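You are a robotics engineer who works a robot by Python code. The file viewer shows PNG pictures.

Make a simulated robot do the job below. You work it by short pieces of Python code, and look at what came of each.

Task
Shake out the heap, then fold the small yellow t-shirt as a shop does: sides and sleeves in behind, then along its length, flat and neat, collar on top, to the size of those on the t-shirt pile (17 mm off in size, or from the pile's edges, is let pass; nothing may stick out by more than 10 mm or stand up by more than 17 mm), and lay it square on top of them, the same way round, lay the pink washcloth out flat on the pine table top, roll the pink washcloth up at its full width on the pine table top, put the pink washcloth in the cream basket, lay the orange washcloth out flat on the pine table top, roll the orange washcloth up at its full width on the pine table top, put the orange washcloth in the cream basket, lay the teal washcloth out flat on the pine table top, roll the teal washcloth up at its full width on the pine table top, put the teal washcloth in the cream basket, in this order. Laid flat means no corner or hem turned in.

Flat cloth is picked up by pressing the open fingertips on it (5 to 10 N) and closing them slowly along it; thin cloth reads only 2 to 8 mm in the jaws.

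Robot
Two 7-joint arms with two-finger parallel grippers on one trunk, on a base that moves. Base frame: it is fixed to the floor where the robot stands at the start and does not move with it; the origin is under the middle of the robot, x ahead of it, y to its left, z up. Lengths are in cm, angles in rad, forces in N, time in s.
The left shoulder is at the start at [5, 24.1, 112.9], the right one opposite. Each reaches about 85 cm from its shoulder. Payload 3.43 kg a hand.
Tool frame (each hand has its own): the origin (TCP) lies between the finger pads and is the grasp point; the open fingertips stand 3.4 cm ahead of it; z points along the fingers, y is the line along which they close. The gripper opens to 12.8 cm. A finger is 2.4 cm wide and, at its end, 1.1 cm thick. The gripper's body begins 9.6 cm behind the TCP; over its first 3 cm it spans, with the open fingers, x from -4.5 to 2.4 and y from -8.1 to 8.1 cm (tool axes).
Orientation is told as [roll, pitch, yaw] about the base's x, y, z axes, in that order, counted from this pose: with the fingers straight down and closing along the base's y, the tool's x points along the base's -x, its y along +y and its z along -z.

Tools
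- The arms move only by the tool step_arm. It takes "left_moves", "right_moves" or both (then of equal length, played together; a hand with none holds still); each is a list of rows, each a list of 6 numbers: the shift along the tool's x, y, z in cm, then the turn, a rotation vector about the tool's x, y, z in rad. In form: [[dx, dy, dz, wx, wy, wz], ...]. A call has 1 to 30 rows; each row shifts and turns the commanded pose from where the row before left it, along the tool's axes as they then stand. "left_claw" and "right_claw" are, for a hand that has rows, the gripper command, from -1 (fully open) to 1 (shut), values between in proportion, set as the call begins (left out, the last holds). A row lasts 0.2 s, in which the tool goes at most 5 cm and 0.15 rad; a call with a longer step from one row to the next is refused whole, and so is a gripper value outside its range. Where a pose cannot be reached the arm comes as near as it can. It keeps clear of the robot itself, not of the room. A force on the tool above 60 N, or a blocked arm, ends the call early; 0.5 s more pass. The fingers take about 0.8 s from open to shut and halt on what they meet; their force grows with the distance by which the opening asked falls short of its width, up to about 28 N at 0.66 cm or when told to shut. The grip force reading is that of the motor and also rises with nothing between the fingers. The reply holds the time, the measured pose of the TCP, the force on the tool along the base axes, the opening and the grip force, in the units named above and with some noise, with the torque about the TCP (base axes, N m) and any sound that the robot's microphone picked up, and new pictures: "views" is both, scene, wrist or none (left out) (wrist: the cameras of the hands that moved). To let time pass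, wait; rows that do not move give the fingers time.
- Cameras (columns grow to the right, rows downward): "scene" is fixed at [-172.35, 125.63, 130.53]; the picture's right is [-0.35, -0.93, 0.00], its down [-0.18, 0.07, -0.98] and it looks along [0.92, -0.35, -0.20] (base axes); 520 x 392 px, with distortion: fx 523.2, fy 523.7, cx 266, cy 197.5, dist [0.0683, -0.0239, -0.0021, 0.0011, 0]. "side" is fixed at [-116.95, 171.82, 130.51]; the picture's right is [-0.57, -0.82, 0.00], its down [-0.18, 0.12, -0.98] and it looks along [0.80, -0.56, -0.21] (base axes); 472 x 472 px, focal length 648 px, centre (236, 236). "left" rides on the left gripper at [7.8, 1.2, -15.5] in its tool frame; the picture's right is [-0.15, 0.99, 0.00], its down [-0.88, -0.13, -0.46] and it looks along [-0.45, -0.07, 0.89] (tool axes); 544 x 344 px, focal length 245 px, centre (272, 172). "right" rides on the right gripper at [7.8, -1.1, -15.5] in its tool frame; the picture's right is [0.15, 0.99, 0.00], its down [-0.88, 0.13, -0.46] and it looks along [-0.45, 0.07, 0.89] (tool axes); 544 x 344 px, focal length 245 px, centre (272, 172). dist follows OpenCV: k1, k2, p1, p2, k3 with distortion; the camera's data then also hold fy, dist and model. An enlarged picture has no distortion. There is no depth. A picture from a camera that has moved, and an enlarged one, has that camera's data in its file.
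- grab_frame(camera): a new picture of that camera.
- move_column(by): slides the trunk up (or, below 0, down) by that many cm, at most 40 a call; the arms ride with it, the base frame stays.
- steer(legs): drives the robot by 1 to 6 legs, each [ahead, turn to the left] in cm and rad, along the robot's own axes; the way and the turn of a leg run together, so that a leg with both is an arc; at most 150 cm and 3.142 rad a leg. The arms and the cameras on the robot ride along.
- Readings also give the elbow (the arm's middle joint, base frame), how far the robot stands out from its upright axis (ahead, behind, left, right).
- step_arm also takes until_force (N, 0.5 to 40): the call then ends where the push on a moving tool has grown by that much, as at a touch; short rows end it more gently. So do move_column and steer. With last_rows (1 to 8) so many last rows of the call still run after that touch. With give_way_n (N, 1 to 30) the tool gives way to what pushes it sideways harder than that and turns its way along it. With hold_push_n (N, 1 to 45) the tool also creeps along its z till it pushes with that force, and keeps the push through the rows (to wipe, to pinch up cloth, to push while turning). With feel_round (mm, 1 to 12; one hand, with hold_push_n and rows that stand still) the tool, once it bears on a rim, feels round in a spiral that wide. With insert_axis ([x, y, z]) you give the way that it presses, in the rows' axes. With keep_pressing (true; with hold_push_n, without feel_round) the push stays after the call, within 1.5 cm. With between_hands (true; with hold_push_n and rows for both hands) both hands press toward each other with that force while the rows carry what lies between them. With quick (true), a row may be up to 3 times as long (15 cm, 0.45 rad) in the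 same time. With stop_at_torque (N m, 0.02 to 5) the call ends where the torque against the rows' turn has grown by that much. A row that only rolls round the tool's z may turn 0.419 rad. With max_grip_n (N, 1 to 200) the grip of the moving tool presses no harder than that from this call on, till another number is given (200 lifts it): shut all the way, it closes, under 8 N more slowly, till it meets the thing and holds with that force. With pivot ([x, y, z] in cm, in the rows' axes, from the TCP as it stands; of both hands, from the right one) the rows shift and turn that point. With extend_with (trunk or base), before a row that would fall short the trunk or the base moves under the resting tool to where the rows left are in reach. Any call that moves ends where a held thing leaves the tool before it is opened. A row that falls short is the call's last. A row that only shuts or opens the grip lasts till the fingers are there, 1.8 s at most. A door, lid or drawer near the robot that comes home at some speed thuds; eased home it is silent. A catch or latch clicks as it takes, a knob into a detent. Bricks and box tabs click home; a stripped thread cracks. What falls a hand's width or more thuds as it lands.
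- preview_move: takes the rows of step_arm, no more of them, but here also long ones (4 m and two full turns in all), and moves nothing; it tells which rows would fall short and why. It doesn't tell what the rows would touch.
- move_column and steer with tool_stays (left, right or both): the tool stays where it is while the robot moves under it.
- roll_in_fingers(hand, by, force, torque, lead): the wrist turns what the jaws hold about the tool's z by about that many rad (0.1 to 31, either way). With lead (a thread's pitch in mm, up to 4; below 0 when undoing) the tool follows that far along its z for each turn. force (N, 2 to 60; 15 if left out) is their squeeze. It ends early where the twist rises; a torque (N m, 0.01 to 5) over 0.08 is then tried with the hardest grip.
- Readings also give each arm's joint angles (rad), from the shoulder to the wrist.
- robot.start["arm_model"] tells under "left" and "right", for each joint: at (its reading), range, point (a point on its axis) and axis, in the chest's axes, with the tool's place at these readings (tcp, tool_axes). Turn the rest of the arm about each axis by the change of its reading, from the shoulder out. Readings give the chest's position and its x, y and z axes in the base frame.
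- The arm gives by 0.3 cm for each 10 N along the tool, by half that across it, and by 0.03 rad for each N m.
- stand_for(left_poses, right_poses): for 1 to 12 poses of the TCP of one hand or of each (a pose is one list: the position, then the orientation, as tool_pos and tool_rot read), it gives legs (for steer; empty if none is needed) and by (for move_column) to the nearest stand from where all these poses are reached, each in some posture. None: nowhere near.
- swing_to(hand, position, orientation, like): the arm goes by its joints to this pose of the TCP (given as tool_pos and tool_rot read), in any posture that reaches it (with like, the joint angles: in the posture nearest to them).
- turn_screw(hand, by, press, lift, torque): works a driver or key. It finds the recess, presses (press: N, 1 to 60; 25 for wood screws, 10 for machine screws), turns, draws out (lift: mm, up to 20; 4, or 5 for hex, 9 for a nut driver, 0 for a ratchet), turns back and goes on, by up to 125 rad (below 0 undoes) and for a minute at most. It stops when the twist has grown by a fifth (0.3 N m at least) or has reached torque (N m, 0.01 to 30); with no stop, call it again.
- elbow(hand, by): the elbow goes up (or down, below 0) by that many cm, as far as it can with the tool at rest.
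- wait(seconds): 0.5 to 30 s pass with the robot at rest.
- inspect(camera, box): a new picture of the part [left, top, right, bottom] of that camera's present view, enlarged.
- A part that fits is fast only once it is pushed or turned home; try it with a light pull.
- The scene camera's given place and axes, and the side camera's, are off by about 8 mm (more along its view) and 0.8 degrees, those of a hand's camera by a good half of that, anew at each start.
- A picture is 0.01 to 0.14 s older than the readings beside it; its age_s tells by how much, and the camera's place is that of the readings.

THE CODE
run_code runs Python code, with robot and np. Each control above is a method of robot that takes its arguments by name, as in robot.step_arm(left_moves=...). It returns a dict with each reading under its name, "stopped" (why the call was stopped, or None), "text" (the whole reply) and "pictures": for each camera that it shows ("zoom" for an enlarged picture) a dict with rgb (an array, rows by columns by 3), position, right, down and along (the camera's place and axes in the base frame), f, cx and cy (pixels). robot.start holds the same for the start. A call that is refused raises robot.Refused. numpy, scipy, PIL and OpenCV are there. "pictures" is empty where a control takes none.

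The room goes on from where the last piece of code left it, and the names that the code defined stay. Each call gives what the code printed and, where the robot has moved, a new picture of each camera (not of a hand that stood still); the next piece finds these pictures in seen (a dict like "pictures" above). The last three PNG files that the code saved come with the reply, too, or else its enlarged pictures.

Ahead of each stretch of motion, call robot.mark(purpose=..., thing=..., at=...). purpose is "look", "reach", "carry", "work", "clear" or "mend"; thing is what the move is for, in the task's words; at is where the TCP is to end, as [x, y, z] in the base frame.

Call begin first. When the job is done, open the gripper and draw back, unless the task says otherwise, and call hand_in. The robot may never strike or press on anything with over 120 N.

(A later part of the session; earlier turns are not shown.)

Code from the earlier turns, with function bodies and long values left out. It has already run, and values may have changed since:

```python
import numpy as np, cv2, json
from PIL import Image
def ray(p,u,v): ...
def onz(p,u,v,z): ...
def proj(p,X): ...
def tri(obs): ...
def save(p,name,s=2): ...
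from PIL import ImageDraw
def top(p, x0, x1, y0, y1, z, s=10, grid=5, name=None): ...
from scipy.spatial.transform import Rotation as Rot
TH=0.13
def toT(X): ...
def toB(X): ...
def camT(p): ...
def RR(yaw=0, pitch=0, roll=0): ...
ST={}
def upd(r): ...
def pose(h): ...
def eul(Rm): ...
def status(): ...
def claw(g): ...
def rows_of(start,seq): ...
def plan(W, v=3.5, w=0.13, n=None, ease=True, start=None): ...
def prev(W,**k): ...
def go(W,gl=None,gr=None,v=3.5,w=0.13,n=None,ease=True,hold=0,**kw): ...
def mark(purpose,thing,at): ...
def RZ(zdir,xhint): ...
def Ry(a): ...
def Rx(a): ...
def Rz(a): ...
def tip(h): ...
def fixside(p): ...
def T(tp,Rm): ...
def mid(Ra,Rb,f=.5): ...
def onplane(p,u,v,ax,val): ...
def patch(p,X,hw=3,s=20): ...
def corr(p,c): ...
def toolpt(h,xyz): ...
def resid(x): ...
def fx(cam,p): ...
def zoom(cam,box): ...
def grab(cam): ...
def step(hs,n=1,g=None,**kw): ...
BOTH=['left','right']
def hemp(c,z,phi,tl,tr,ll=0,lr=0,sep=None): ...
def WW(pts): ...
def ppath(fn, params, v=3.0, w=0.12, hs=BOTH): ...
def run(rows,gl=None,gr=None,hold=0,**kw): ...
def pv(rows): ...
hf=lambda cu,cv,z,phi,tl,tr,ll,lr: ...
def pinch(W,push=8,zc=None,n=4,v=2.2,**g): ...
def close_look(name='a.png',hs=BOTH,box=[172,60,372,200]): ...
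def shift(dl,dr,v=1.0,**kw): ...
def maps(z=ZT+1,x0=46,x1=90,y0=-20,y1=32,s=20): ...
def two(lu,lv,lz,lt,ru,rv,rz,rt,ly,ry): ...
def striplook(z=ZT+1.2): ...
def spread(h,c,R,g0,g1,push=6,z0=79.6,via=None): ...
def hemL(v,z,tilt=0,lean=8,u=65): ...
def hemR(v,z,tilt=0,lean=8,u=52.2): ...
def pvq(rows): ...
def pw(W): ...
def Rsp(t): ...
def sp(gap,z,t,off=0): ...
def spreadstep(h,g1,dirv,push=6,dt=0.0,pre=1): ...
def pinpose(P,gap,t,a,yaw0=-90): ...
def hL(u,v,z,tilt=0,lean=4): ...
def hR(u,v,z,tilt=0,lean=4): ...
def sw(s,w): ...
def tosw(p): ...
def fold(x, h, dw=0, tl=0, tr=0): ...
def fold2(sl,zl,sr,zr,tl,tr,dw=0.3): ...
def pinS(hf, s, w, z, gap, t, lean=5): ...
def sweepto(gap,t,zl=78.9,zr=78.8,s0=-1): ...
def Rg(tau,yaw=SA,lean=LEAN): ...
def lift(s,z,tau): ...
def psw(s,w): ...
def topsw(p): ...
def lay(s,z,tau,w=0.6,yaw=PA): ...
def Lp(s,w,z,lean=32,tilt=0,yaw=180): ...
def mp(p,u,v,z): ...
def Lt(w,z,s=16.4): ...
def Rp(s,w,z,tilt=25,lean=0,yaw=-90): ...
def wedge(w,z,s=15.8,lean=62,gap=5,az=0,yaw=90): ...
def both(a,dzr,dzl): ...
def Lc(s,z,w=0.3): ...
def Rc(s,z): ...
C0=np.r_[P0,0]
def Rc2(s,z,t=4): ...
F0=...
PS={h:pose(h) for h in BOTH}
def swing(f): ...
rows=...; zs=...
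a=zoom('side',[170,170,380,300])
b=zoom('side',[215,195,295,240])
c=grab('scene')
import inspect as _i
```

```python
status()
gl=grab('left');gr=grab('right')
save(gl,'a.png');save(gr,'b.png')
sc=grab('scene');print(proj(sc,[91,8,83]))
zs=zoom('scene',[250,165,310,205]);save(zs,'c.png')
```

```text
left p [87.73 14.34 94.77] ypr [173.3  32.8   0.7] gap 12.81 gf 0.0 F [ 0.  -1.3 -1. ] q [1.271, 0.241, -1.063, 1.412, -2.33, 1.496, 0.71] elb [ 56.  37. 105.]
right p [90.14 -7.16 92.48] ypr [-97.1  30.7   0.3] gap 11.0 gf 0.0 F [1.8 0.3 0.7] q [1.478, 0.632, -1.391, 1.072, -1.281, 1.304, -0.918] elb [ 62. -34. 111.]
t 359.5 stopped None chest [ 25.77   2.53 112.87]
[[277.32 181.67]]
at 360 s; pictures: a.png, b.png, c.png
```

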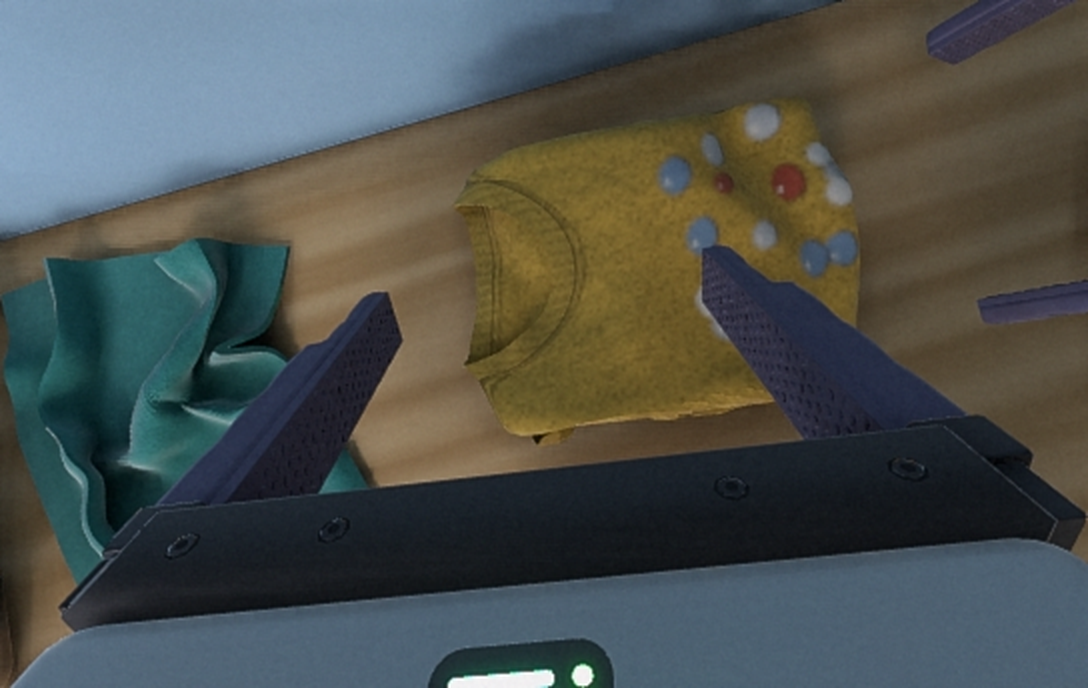

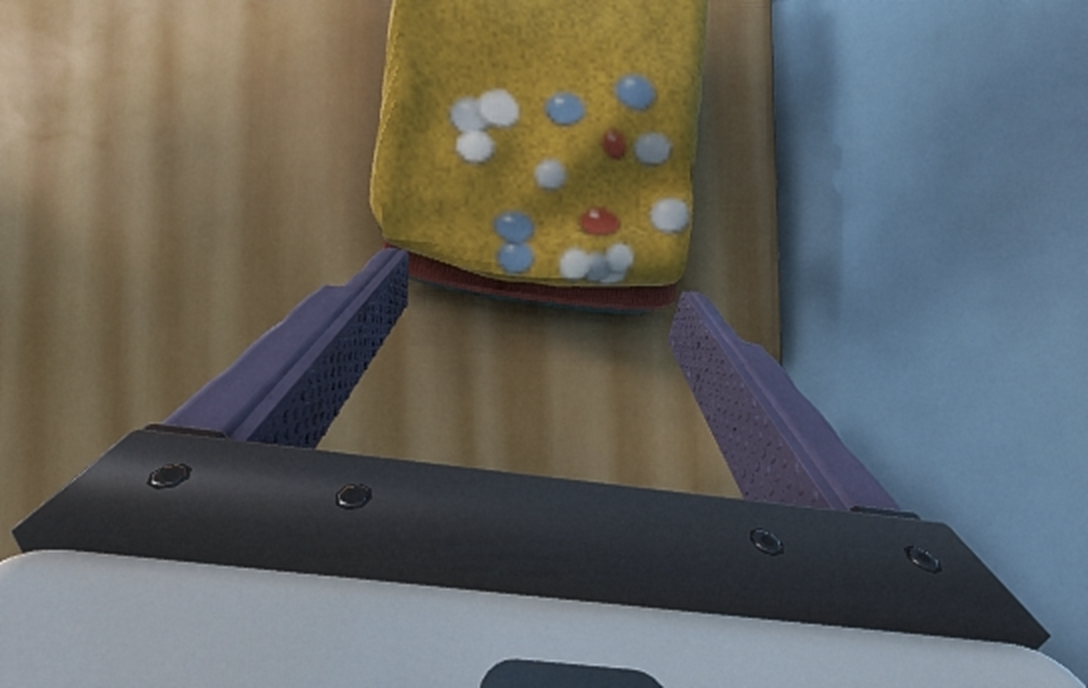

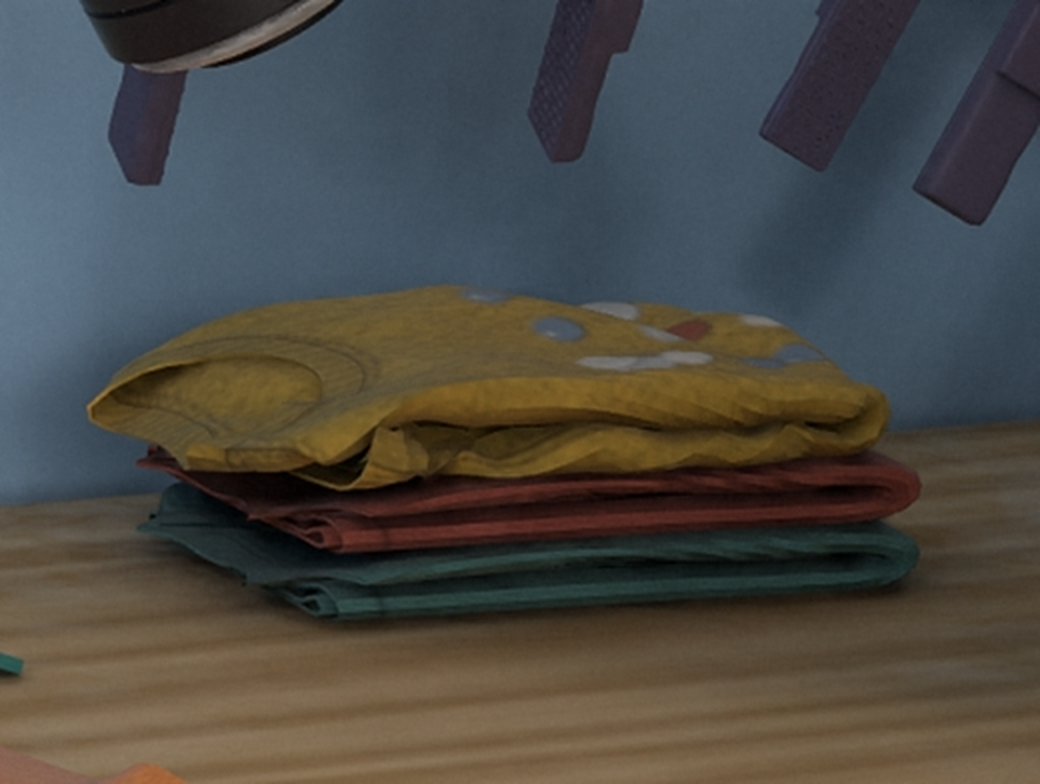

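```python
for n,l,r in [('bluefar',(675,175),(635,92)),('bluemid',(702,234),(564,108)),('whitefar',(762,121),(670,214)),('red',(788,181),(599,220)),('smallred',(723,183),(614,144)),('grey',(712,149),(653,149)),('wmid',(764,234),(550,174)),('blue2',(815,257),(513,227))]:
    X,e=tri([(gl,l[0]/2,l[1]/2),(gr,r[0]/2,r[1]/2)]);print(n,X.round(1),topsw(X).round(1),e)
a=zoom('side',[95,205,235,345]);save(a,'a.png',1)
b=zoom('scene',[130,170,290,250]);save(b,'b.png',1)
print(a['rgb'].shape,b['rgb'].shape)
ZA,ZB=a,b
```

```text
bluefar [95.5  5.8 85.7] [10.2  3.7] [array([0.3, 1. ]), array([ 1.1, -0.3])]
bluemid [92.   5.1 85.2] [9.1 0.3] [array([0.6, 1.6]), array([ 1.8, -0.3])]
whitefar [97.6 -0.1 84.6] [4.6 6.6] [array([0.2, 1.1]), array([ 1.2, -0.2])]
red [93.9 -0.5 84.6] [3.7 2.8] [array([0.4, 1.2]), array([ 1.4, -0.2])]
smallred [94.5  3.2 85.3] [7.6 3. ] [array([0.3, 1.1]), array([ 1.2, -0.2])]
grey [96.6  3.2 85. ] [7.8 5.1] [array([0.3, 1.2]), array([ 1.3, -0.3])]
wmid [91.2  1.7 84.8] [ 5.7 -0. ] [array([0.4, 1.1]), array([ 1.2, -0.2])]
blue2 [89.4 -0.9 84.2] [ 2.8 -1.6] [array([0.5, 1.2]), array([ 1.3, -0.2])]
(472, 472, 3) (392, 520, 3)
at 360 s; pictures: a.png, b.png
```

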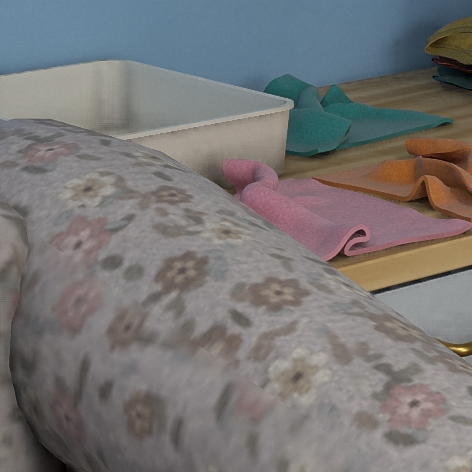

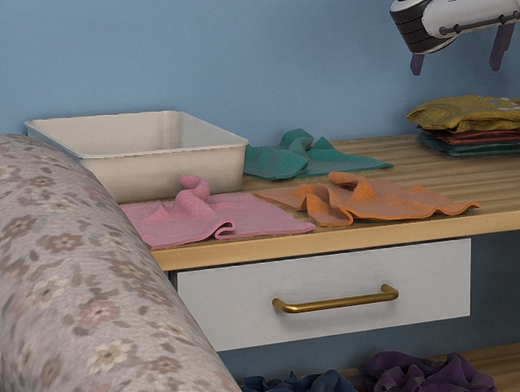

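```python
mark('work','small yellow t-shirt',[*psw(11.3,4.2),86])
go({'left':[Lp(13,3.2,88.6),Lp(11.3,4.2,86.2)]},gl=3.6,v=2.2,max_grip_n=200)
print(tip('left'),ST['left_ft_force'],ST['left_finger_gap'])
go({'left':[Lp(11.3,4.2,83.6)]},v=0.7,ease=False,hold=3)
print(tip('left'),ST['left_ft_force'])
save(zoom('scene',[250,165,310,205]),'a.png');save(grab('right'),'b.png')
print([ (k,ST[k]) for k in ST if 'stand' in k])
```

```text
["left joints allow a turn about the tool's z of: [3.665, -2.618]"]
[96.12  6.76 86.16] [-0.1, -1.1, -0.5] 3.63
["left joints allow a turn about the tool's z of: [3.665, -2.618]"]
[96.13  6.74 84.02] [0.0, -1.2, 7.4]
[('stands out', [72.0, 28.0, 30.0, 47.0])]
at 363 s; pictures: scene, left, side, a.png, b.png
```

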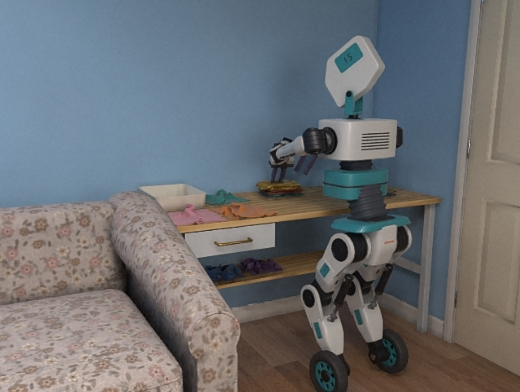

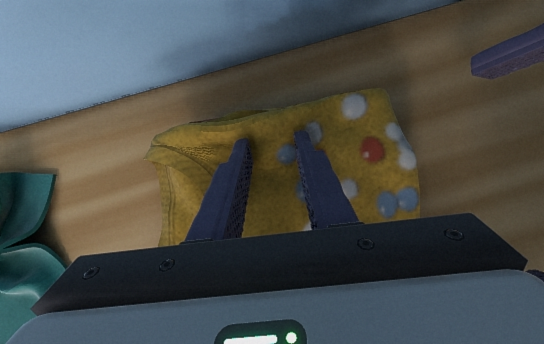

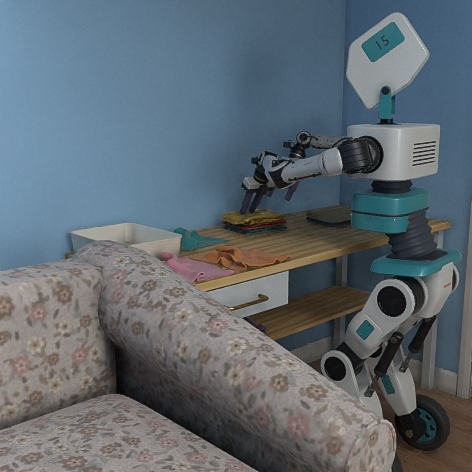

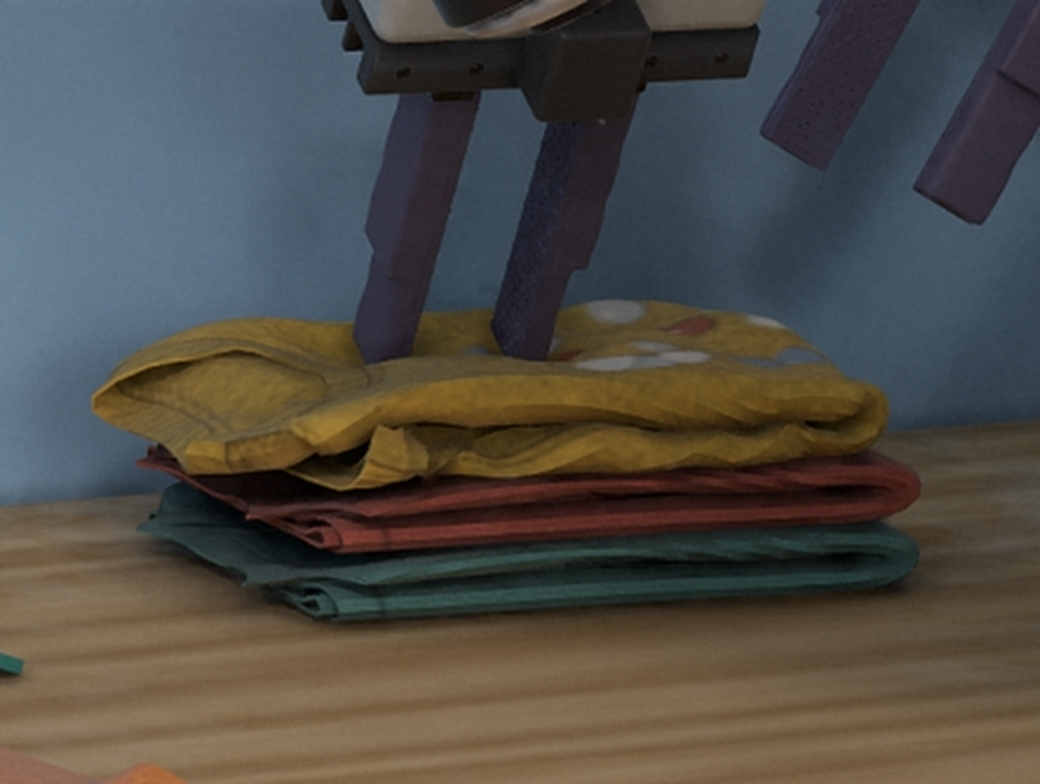

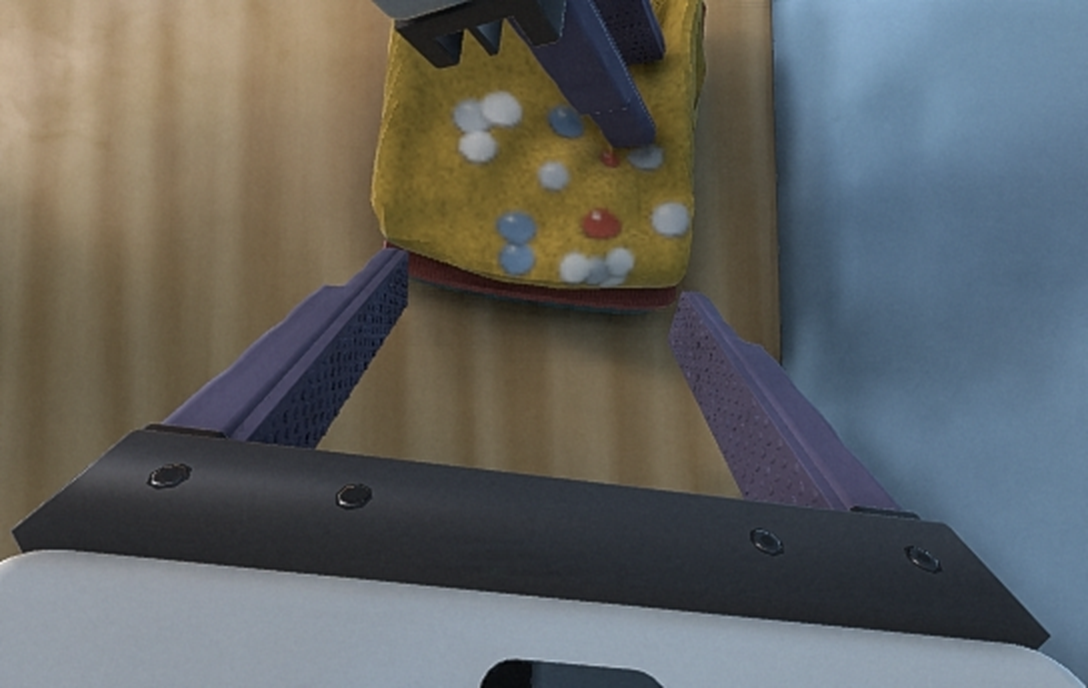

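```python
for j in robot.start['arm_model']['left']['joints'] if 'joints' in robot.start['arm_model']['left'] else []: print(j)
def base():
    c=toT(ST['chest position']);ax=ST.get('chest x axis') 
    return c,ax
print([k for k in ST if 'chest' in k or 'robot' in k],[ST[k] for k in ST if 'chest' in k or 'robot' in k])
hd=8.0;C=np.array([25.77,2.53])
def rel(a,l,z): 
    q=Rz(hd)@np.array([a,l,0.]);return [C[0]+q[0],C[1]+q[1],z]
pl,Rl=pose('left');pr,Rr=pose('right')
W={'left':[(pl+[0,0,3.5],Rl),(pl+[-4,2,9],Rl),T(rel(46,13,99),Rz(hd)@Ry(-25)@RR(180))],
   'right':[(pr+[0,-0.3,1],Rr),(pr+[-4,-1.5,4],Rz(-12)@Rr),T(rel(46,-13,99),Rz(hd)@Ry(-25)@RR(180))]}
rows=plan(W,v=3.5,w=0.14);print(len(rows['left']),pvq(rows))
mark('clear','small yellow t-shirt',rel(45,13,102))
run(rows,gl=4.5,gr=4.5);status()
save(zoom('scene',[250,165,310,205]),'a.png');save(grab('left'),'b.png');save(grab('right'),'c.png')
```

```text
['robot x, y, heading', 'chest position', 'chest axes'] [[25.1, 5.77, 0.269], [25.16, 5.85, 112.87], [[0.9637, 0.2669, 0.0008], [-0.2669, 0.9637, -0.0001], [-0.0008, -0.0001, 1.0]]]
13 OK
left p [ 68.1   21.47 101.88] ypr [-172.1   24.9   -0.3] gap 4.54 gf 0.0 F [-0.1 -3.6  0.9] q [1.653, 0.656, -1.286, 2.115, -1.778, 1.772, 1.398] elb [ 50.  48. 115.]
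right p [ 71.78  -4.15 102.05] ypr [-171.9   25.2   -0.1] gap 4.49 gf 0.0 F [ 0.8 -1.   0.5] q [1.864, 0.695, -1.513, 2.121, -1.686, 1.597, 1.419] elb [ 60. -35. 120.]
t 366.2 stopped None chest [ 25.77   2.53 112.73]
at 366 s; pictures: scene, right, left, side, a.png, b.png, c.png
```

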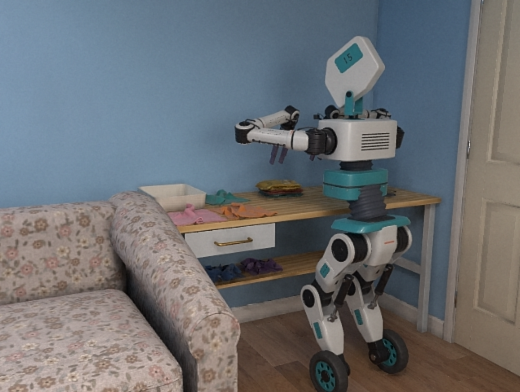

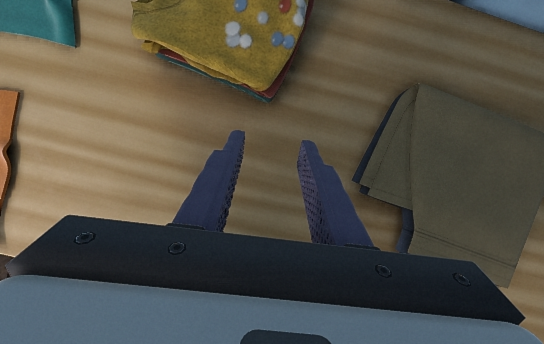

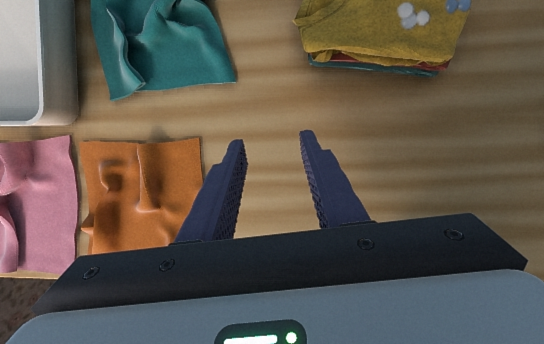

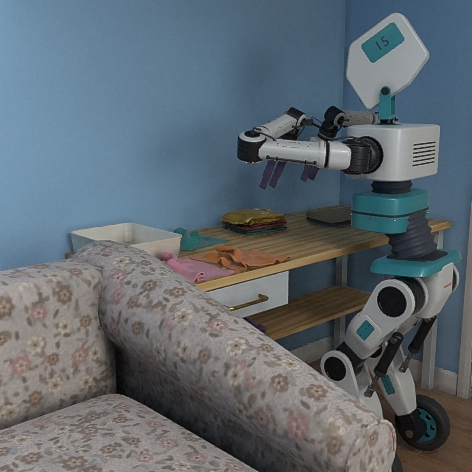

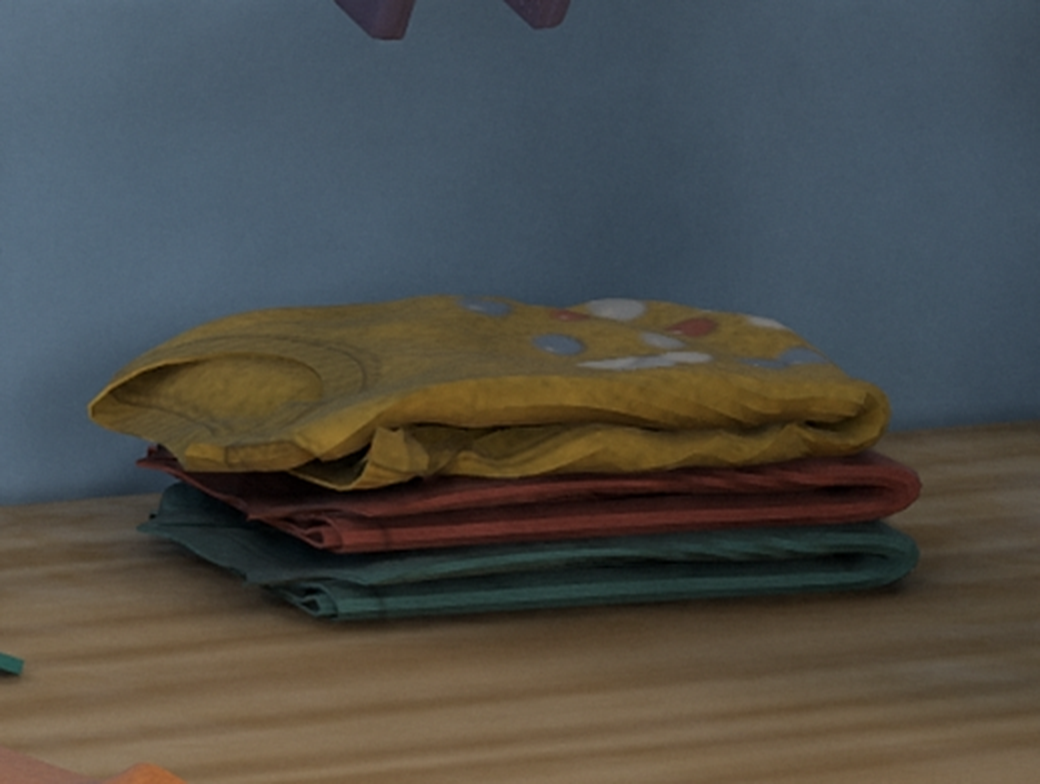

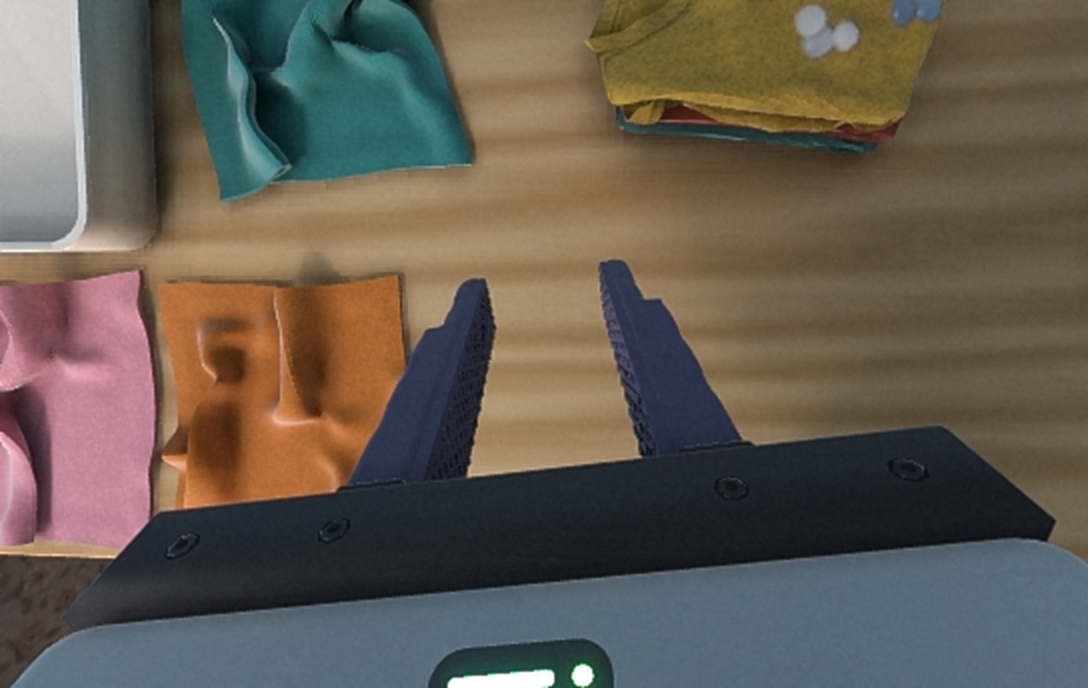

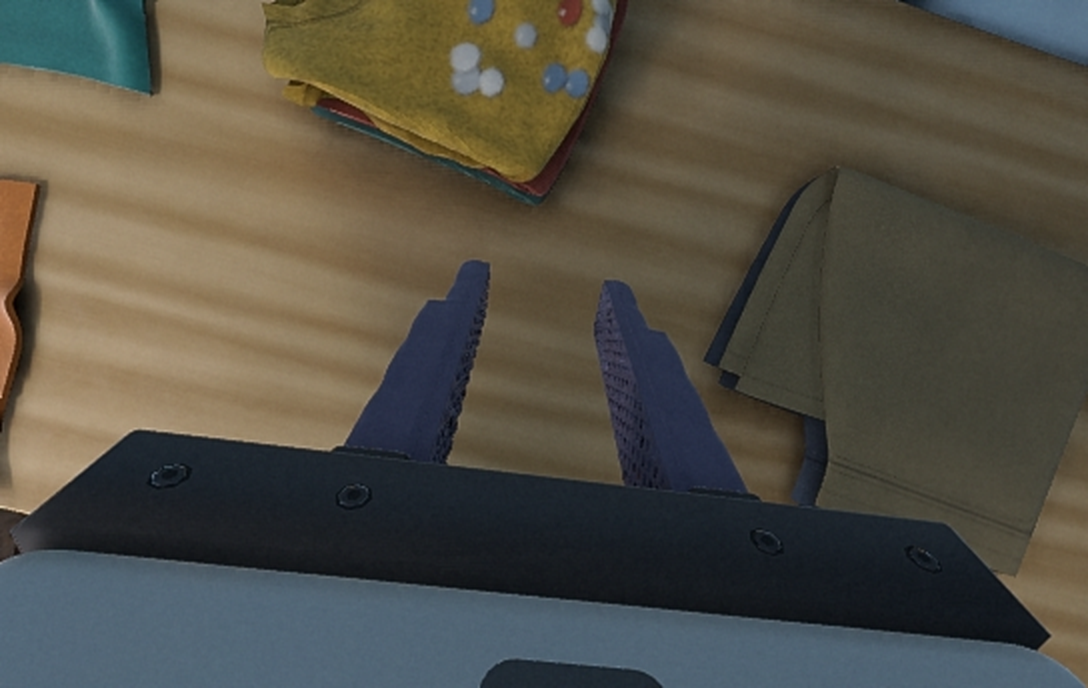

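```python
gl=grab('left');top(gl,42,108,20,90,78.2,s=14,name='a.png')
am=robot.start['arm_model'];print(am)
```

```text
{'left': {'at': [1.91794, 0.47962, -1.58493, 1.47882, -1.27618, 1.74114, -2.11813], 'range': [[-1.15192, 2.96706], [-0.40143, 2.56563], [-2.56563, 2.56563], [0.03491, 2.51327], [-2.86234, 2.86234], [-2.00713, 2.00713], [-3.00197, 3.00197]], 'point': [[5.0, 17.67, 0.0], [5.0, 24.11, 0.0], [12.76, 28.41, 2.81], [31.74, 36.64, 9.64], [38.25, 29.65, 11.86], [48.72, 12.5, 15.34], [48.73, 12.49, 9.84]], 'axis': [[0.0, -1.0, 0.0], [-0.3402, 0.0, 0.9404], [-0.8343, -0.4614, -0.3018], [0.334, 0.0126, -0.9425], [-0.5134, 0.841, -0.1707], [0.8534, 0.5212, 0.0013], [-0.0018, 0.0004, 1.0]], 'slides': [False, False, False, False, False, False, False], 'tcp': [48.77, 12.49, -8.26], 'tool_axes': [[-1.0, -0.001, -0.0018], [-0.001, 1.0, -0.0004], [0.0018, -0.0004, -1.0]]}, 'right': {'at': [1.68878, 0.64839, -1.08385, 2.04186, -1.2041, 2.01149, -1.63782], 'range': [[-1.15192, 2.96706], [-0.40143, 2.56563], [-2.56563, 2.56563], [0.03491, 2.51327], [-2.86234, 2.86234], [-2.00713, 2.00713], [-3.00197, 3.00197]], 'point': [[5.0, -17.68, 0.0], [5.0, -24.12, 0.0], [12.36, -29.73, 0.87], [30.49, -41.43, 3.97], [32.94, -33.21, 8.72], [34.25, -14.81, 17.44], [34.24, -14.81, 11.94]], 'axis': [[0.0, -1.0, 0.0], [0.1178, 0.0, -0.993], [0.7915, -0.6039, 0.0939], [-0.3847, -0.373, 0.8443], [0.064, 0.9017, 0.4275], [-0.9975, 0.0702, 0.0011], [-0.0011, 0.0012, -1.0]], 'slides': [False, False, False, False, False, False, False], 'tcp': [34.22, -14.78, -6.16], 'tool_axes': [[-1.0, 0.0032, 0.0011], [0.0032, 1.0, 0.0012], [-0.0011, 0.0012, -1.0]]}}
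at 366 s; pictures: a.png
```

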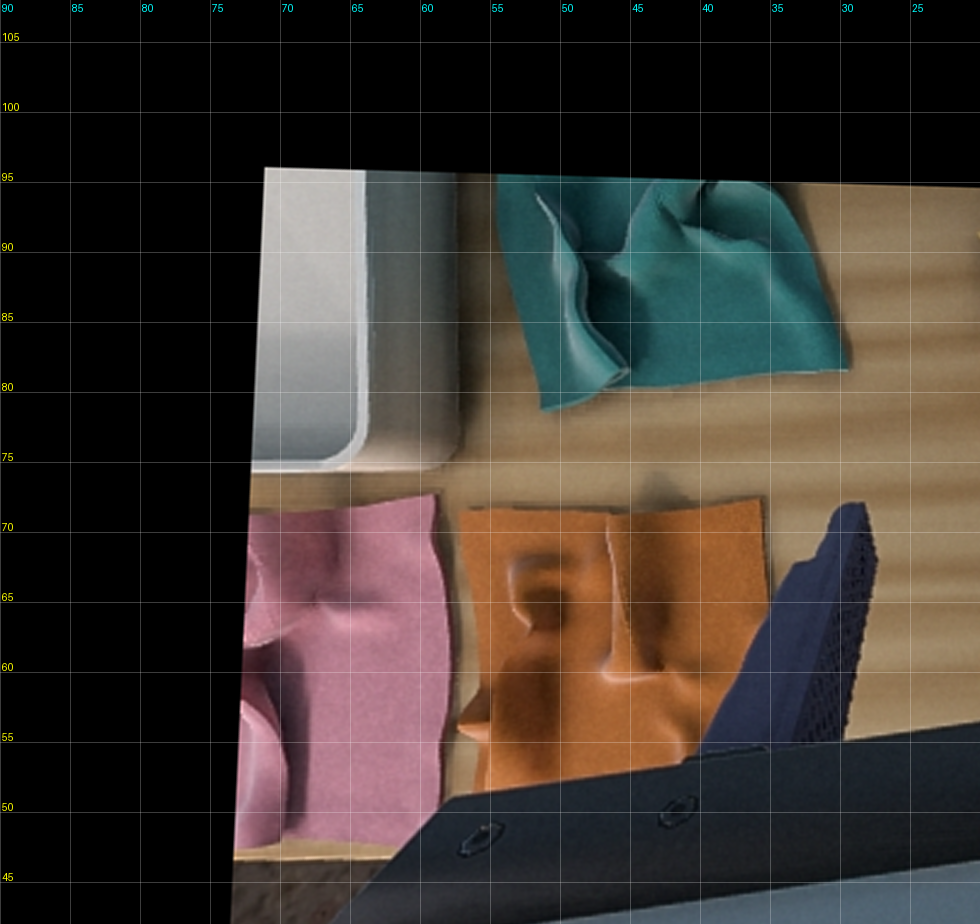

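```python
from scipy.optimize import least_squares
AM={h:{k:np.array(v,float) for k,v in am[h].items() if k!='slides'} for h in am}
def rod(a,t):
    K=np.array([[0,-a[2],a[1]],[a[2],0,-a[0]],[-a[1],a[0],0]]);return np.eye(3)+np.sin(t)*K+(1-np.cos(t))*K@K
def fk(h,q):
    m=AM[h];Rm=np.eye(3);t=np.zeros(3);pts=[];axs=[]
    for i in range(7):
        a=m['axis'][i]/np.linalg.norm(m['axis'][i]);pts.append(Rm@m['point'][i]+t);axs.append(Rm@a)
        Ri=rod(a,q[i]-m['at'][i]);t=t+Rm@(m['point'][i]-Ri@m['point'][i]);Rm=Rm@Ri
    return Rm@m['tcp']+t,Rm@m['tool_axes'].T,np.array(pts),np.array(axs)
def stand():
    c=toT(ST['chest position']);return (c[0],c[1],c[2],np.degrees(ST['robot x, y, heading'][2]-TH))
def ik(h,P,S=None,q0=None,it=120):
    S=S or stand();Rc=Rz(S[3]);p=Rc.T@(P[0]-np.array(S[:3]));Rt=Rc.T@P[1]
    q=np.array(q0 if q0 is not None else ST[h+'_joint angles'],float);lo,hi=AM[h]['range'].T;lo=lo+.04;hi=hi-.04
    for k in range(it):
        x,Rm,pts,axs=fk(h,q);e=np.r_[(p-x)/25,Rot.from_matrix(Rt@Rm.T).as_rotvec()]
        if np.abs(e).max()<1e-3: break
        J=np.vstack([np.cross(axs,x-pts).T/25,axs.T]);w=np.clip(np.minimum(q-lo,hi-q)/.4,.15,1)
        for _ in range(3):
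            Jw=J*w;dq=w*(Jw.T@np.linalg.solve(Jw@Jw.T+2e-3*np.eye(6),e))
            bad=((q<=lo+1e-6)&(dq<0))|((q>=hi-1e-6)&(dq>0))
            if not bad.any(): break
            w=np.where(bad,0,w)
        q=np.clip(q+dq*min(1,.25/np.abs(dq).max()),lo,hi)
    x,Rm,pts,axs=fk(h,q)
    return q,np.linalg.norm(p-x),np.degrees(Rot.from_matrix(Rt@Rm.T).magnitude()),Rc@pts[3]+S[:3],pts[5]
def chain(h,Ps,S,q0=None,show=True):
    q=q0
    for P in Ps:
        q,ep,er,el,wr=ik(h,P,S,q)
        if show: print(h[0],'OK ' if ep<.15 and er<.5 else 'BAD %.1f %.0f'%(ep,er),q.round(2),'elb',el.round(0),'wrist(chest)',wr.round(0))
    return q
print(stand())
for h in BOTH: print(ik(h,pose(h))[:3])
S1=(23,21,112.7,47)
print('pick');qL=chain('left',[T([70,61.5,90],Rz(20)@Ry(-20)@RR(180)),T([70,61.5,78.5],Ry(-20)@RR(180))],S1)
qR=chain('right',[T([52,55,90],Rz(20)@Ry(-10)@RR(180)),T([50.5,61.5,78.5],Ry(0)@RR(180))],S1)
def Cp(h,u,v,z,th,sp,out=False):
    sg=1 if h=='left' else -1
    return T([u,v,z],Ry(th)@Rx(-sg*sp)@RR(sg*(270 if out else 90)))
for S in [(24,15,112.7,0),(12,15,112.7,0),(20,15,122,0)]:
  for out,q0 in [(True,qL),(False,qL)]:
    print(S,'out',out)
    chain('left',[Cp('left',54,22,79,0,10,out),Cp('left',54,22,79,-50,25,out),Cp('left',55,22,79,0,25,out),Cp('left',56,22,79,30,25,out),Cp('left',57,22,79,55,25,out)],S,q0)
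```

```text
(np.float64(25.76555069381217), np.float64(2.5312640013628056), np.float64(112.73), np.float64(7.964113352318444))
(array([ 1.65,  0.66, -1.29,  2.12, -1.78,  1.77,  1.4 ]), np.float64(9.898809492017312e-05), np.float64(0.0003491890279202966))
(array([ 1.86,  0.69, -1.51,  2.12, -1.69,  1.6 ,  1.42]), np.float64(0.00016226830094493285), np.float64(0.0003044427666307818))
pick
l OK  [ 1.5  -0.02 -1.33  1.01 -1.94  1.43  0.53] elb [ 32.  62. 111.] wrist(chest) [53. -3.  3.]
l OK  [ 1.31 -0.   -1.38  0.91 -1.92  1.21  0.07] elb [ 31.  62. 105.] wrist(chest) [55.  0. -9.]
r OK  [ 1.7   0.11 -1.6   1.59 -1.6   1.62  1.95] elb [ 66.  30. 117.] wrist(chest) [40.  4.  4.]
r OK  [ 1.46 -0.09 -1.65  1.1  -1.64  1.46  2.01] elb [ 61.  34. 109.] wrist(chest) [48.  8. -7.]
(24, 15, 112.7, 0) out True
l OK  [ 0.66  0.49 -0.94  2.29 -2.12  1.93  2.96] elb [47. 52. 91.] wrist(chest) [30. 12. -7.]
l BAD 3.0 4 [-0.92 -0.03 -0.27  2.47 -2.82  0.67  1.24] elb [ 5. 38. 92.] wrist(chest) [ 11.  18. -22.]
l OK  [ 0.24  0.36 -0.43  2.32 -2.23  1.96  2.54] elb [38. 49. 85.] wrist(chest) [31. 18. -9.]
l OK  [ 0.57  0.41 -0.6   1.78 -1.71  1.97  2.69] elb [46. 51. 89.] wrist(chest) [ 44.  18. -13.]
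l OK  [ 0.83  0.38 -0.91  1.22 -1.33  1.97  2.63] elb [51. 49. 94.] wrist(chest) [ 53.  18. -20.]
(24, 15, 112.7, 0) out False
l OK  [ 1.23  0.67 -1.51  2.29 -1.87  1.46  0.04] elb [ 53.  57. 104.] wrist(chest) [30. 12. -7.]
l BAD 4.6 11 [ 1.57 -0.23 -2.53  2.47 -2.82  1.85  1.31] elb [ 59.  31. 111.] wrist(chest) [ 11.  10. -18.]
l OK  [ 2.08  0.58 -2.53  2.31 -1.68  0.38  0.  ] elb [ 53.  55. 124.] wrist(chest) [31. 18. -9.]
l OK  [ 1.91  0.46 -2.48  1.78 -0.42  0.85 -1.03] elb [ 56.  52. 121.] wrist(chest) [ 44.  18. -13.]
l OK  [ 1.64  0.28 -2.47  1.22 -0.14  1.41 -1.11] elb [ 59.  47. 113.] wrist(chest) [ 53.  18. -20.]
(12, 15, 112.7, 0) out True
l OK  [ 0.99  0.51 -1.09  1.86 -1.95  1.69  2.75] elb [41. 53. 98.] wrist(chest) [42. 12. -7.]
l BAD 0.4 2 [-0.4  -0.26 -0.09  2.38 -2.82  1.21  1.22] elb [ 7. 31. 84.] wrist(chest) [ 23.  19. -18.]
l OK  [ 0.49  0.21 -0.36  1.87 -2.29  1.97  2.3 ] elb [33. 45. 87.] wrist(chest) [43. 18. -9.]
l OK  [ 0.88  0.26 -0.66  1.17 -1.79  1.97  2.39] elb [41. 46. 95.] wrist(chest) [ 56.  18. -13.]
l BAD 1.3 3 [ 1.33 -0.03 -2.47  0.18 -0.09  1.97  1.98] elb [ 47.  37. 104.] wrist(chest) [ 63.  19. -19.]
(12, 15, 112.7, 0) out False
l OK  [ 1.27  0.59 -1.44  1.86 -1.77  1.44 -0.32] elb [ 43.  55. 105.] wrist(chest) [42. 12. -7.]
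l BAD 0.4 2 [-0.4  -0.26 -0.09  2.38 -2.82  1.21 -1.92] elb [ 7. 31. 84.] wrist(chest) [ 23.  19. -18.]
l OK  [ 0.49  0.21 -0.36  1.87 -2.29  1.97 -0.84] elb [33. 45. 87.] wrist(chest) [43. 18. -9.]
l OK  [ 0.88  0.26 -0.66  1.17 -1.79  1.97 -0.75] elb [41. 46. 95.] wrist(chest) [ 56.  18. -13.]
l BAD 1.4 3 [ 1.33 -0.03 -2.47  0.18 -0.09  1.97 -1.16] elb [ 47.  37. 104.] wrist(chest) [ 63.  19. -19.]
(20, 15, 122, 0) out True
l OK  [ 0.71  0.58 -1.18  2.03 -2.21  1.57  2.82] elb [ 43.  54. 102.] wrist(chest) [ 34.  12. -16.]
l OK  [-0.72  0.03 -0.23  2.26 -2.81  0.68  1.33] elb [ 6. 40. 97.] wrist(chest) [ 15.  18. -27.]
l OK  [ 0.02 -0.08 -0.14  2.03 -2.75  1.97  1.88] elb [28. 36. 91.] wrist(chest) [ 35.  18. -19.]
l OK  [ 0.49  0.23 -0.48  1.43 -2.06  1.97  2.33] elb [41. 45. 96.] wrist(chest) [ 48.  18. -22.]
l OK  [ 0.89  0.11 -0.88  0.55 -1.64  1.97  2.16] elb [ 50.  41. 104.] wrist(chest) [ 57.  18. -29.]
(20, 15, 122, 0) out False
l OK  [ 1.1   0.63 -1.62  2.03 -2.03  1.28 -0.14] elb [ 48.  56. 110.] wrist(chest) [ 34.  12. -16.]
l OK  [-0.72  0.03 -0.23  2.26 -2.82  0.68 -1.8 ] elb [ 6. 40. 97.] wrist(chest) [ 15.  18. -27.]
l OK  [ 0.02 -0.08 -0.14  2.03 -2.75  1.97 -1.26] elb [28. 36. 91.] wrist(chest) [ 35.  18. -19.]
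l OK  [ 0.49  0.23 -0.48  1.43 -2.06  1.97 -0.81] elb [41. 45. 96.] wrist(chest) [ 48.  18. -22.]
l OK  [ 0.89  0.11 -0.88  0.54 -1.64  1.97 -0.98] elb [ 50.  41. 104.] wrist(chest) [ 57.  18. -29.]
at 366 s; pictures: none, as the robot has not moved
```

```python
za=zoom('side',[250,240,472,462]);zb=zoom('scene',[190,180,450,392])
def ann(p,pts,name,s=2):
    I=Image.fromarray(p['rgb'].astype(np.uint8)).resize((p['rgb'].shape[1]*s,p['rgb'].shape[0]*s),Image.LANCZOS);d=ImageDraw.Draw(I)
    for lab,X in pts:
        x=proj(p,X)*s
        if len(x)>1: d.line([tuple(a) for a in x],fill=(255,0,0),width=1)
        else: d.ellipse([x[0][0]-2,x[0][1]-2,x[0][0]+2,x[0][1]+2],fill=(255,0,0))
        d.text(tuple(x[0]+3),lab,fill=(255,255,0))
    I.save(name)
S=stand();f=lambda a,l,z:[*(np.array(S[:2])+(Rz(S[3])@[a,l,0])[:2]),z]
pts=[('axis',[f(0,0,0),f(0,0,100)])]+[('z%d'%z,[f(20,22,z),f(10,22,z),f(0,22,z),f(0,-22,z),f(10,-22,z)]) for z in (10,40,60,72)]+[('shelf%d'%z,[[50,-60,z],[50,70,z]]) for z in (45,55)]
ann(za,pts,'a.png');ann(zb,pts,'b.png')
```

```text
at 366 s; pictures: a.png, b.png
```

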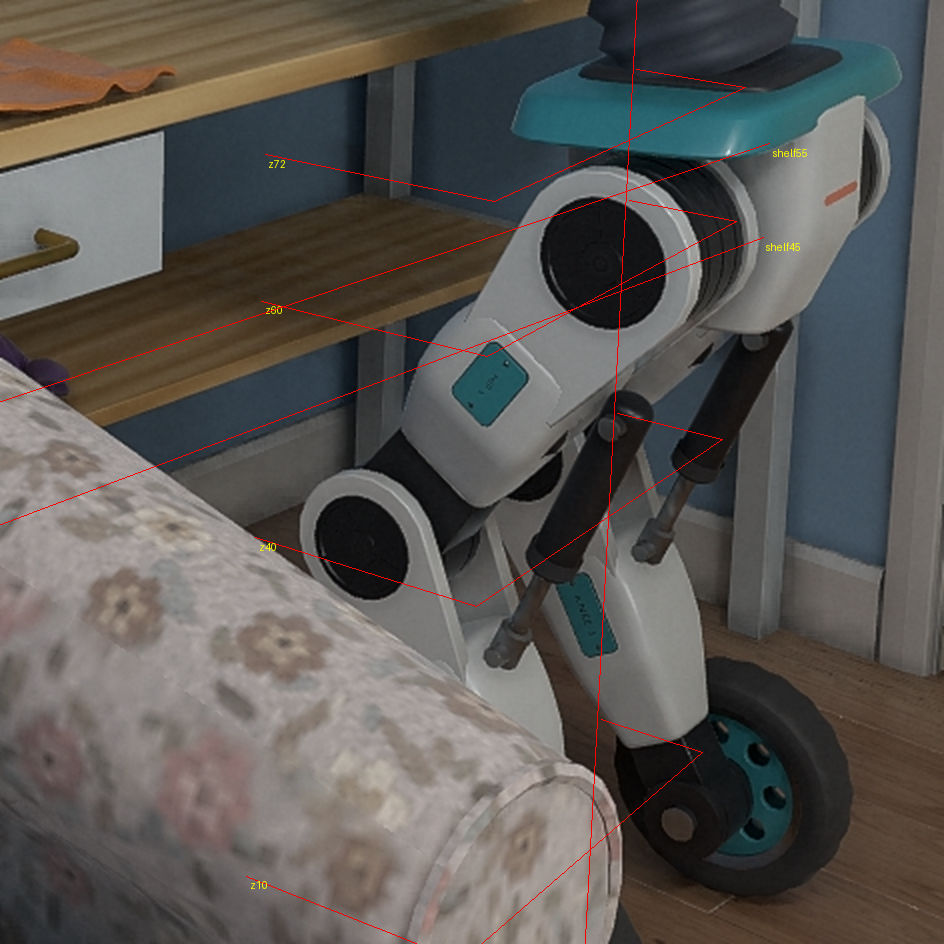

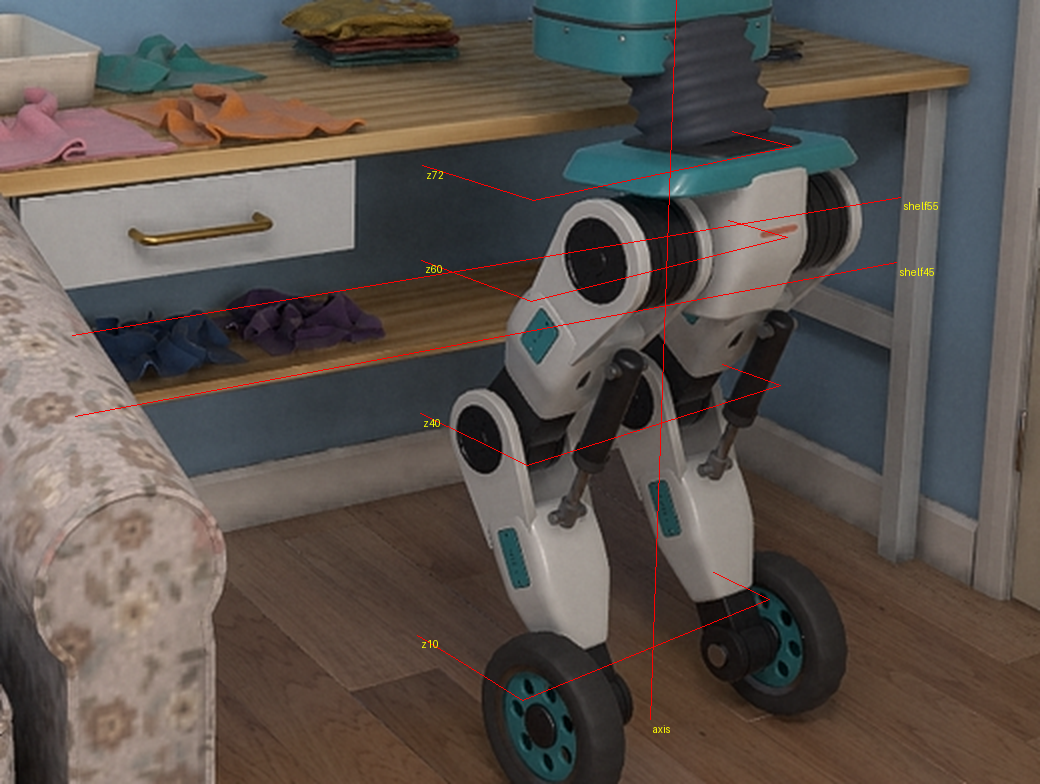

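```python
mark('reach','pink washcloth',[46,61,102])
r=upd(robot.steer(legs=[[-21,0],[12,1.0],[17,-0.32]]));print(r['stopped'],np.round(stand(),1));status()
g=maps(78.2,42,108,28,96,s=13)
```

```text
None [ 23.7  19.9 112.7  45.5]
left p [ 46.03  60.59 101.97] ypr [-134.9   24.7   -0.5] gap 4.54 gf 0.1 F [ 1.5 -2.9 -0.6] q [1.656, 0.651, -1.285, 2.108, -1.773, 1.777, 1.395] elb [ 16.  71. 116.]
right p [ 64.41  42.35 102.  ] ypr [-134.6   25.1    0. ] gap 4.49 gf 0.1 F [0.4 0.1 0.2] q [1.864, 0.695, -1.513, 2.119, -1.684, 1.599, 1.417] elb [ 74.  11. 120.]
t 371.7 stopped None chest [ 23.73  19.9  112.73]
at 372 s; pictures: scene, right, left, side, a.png, b.png
```

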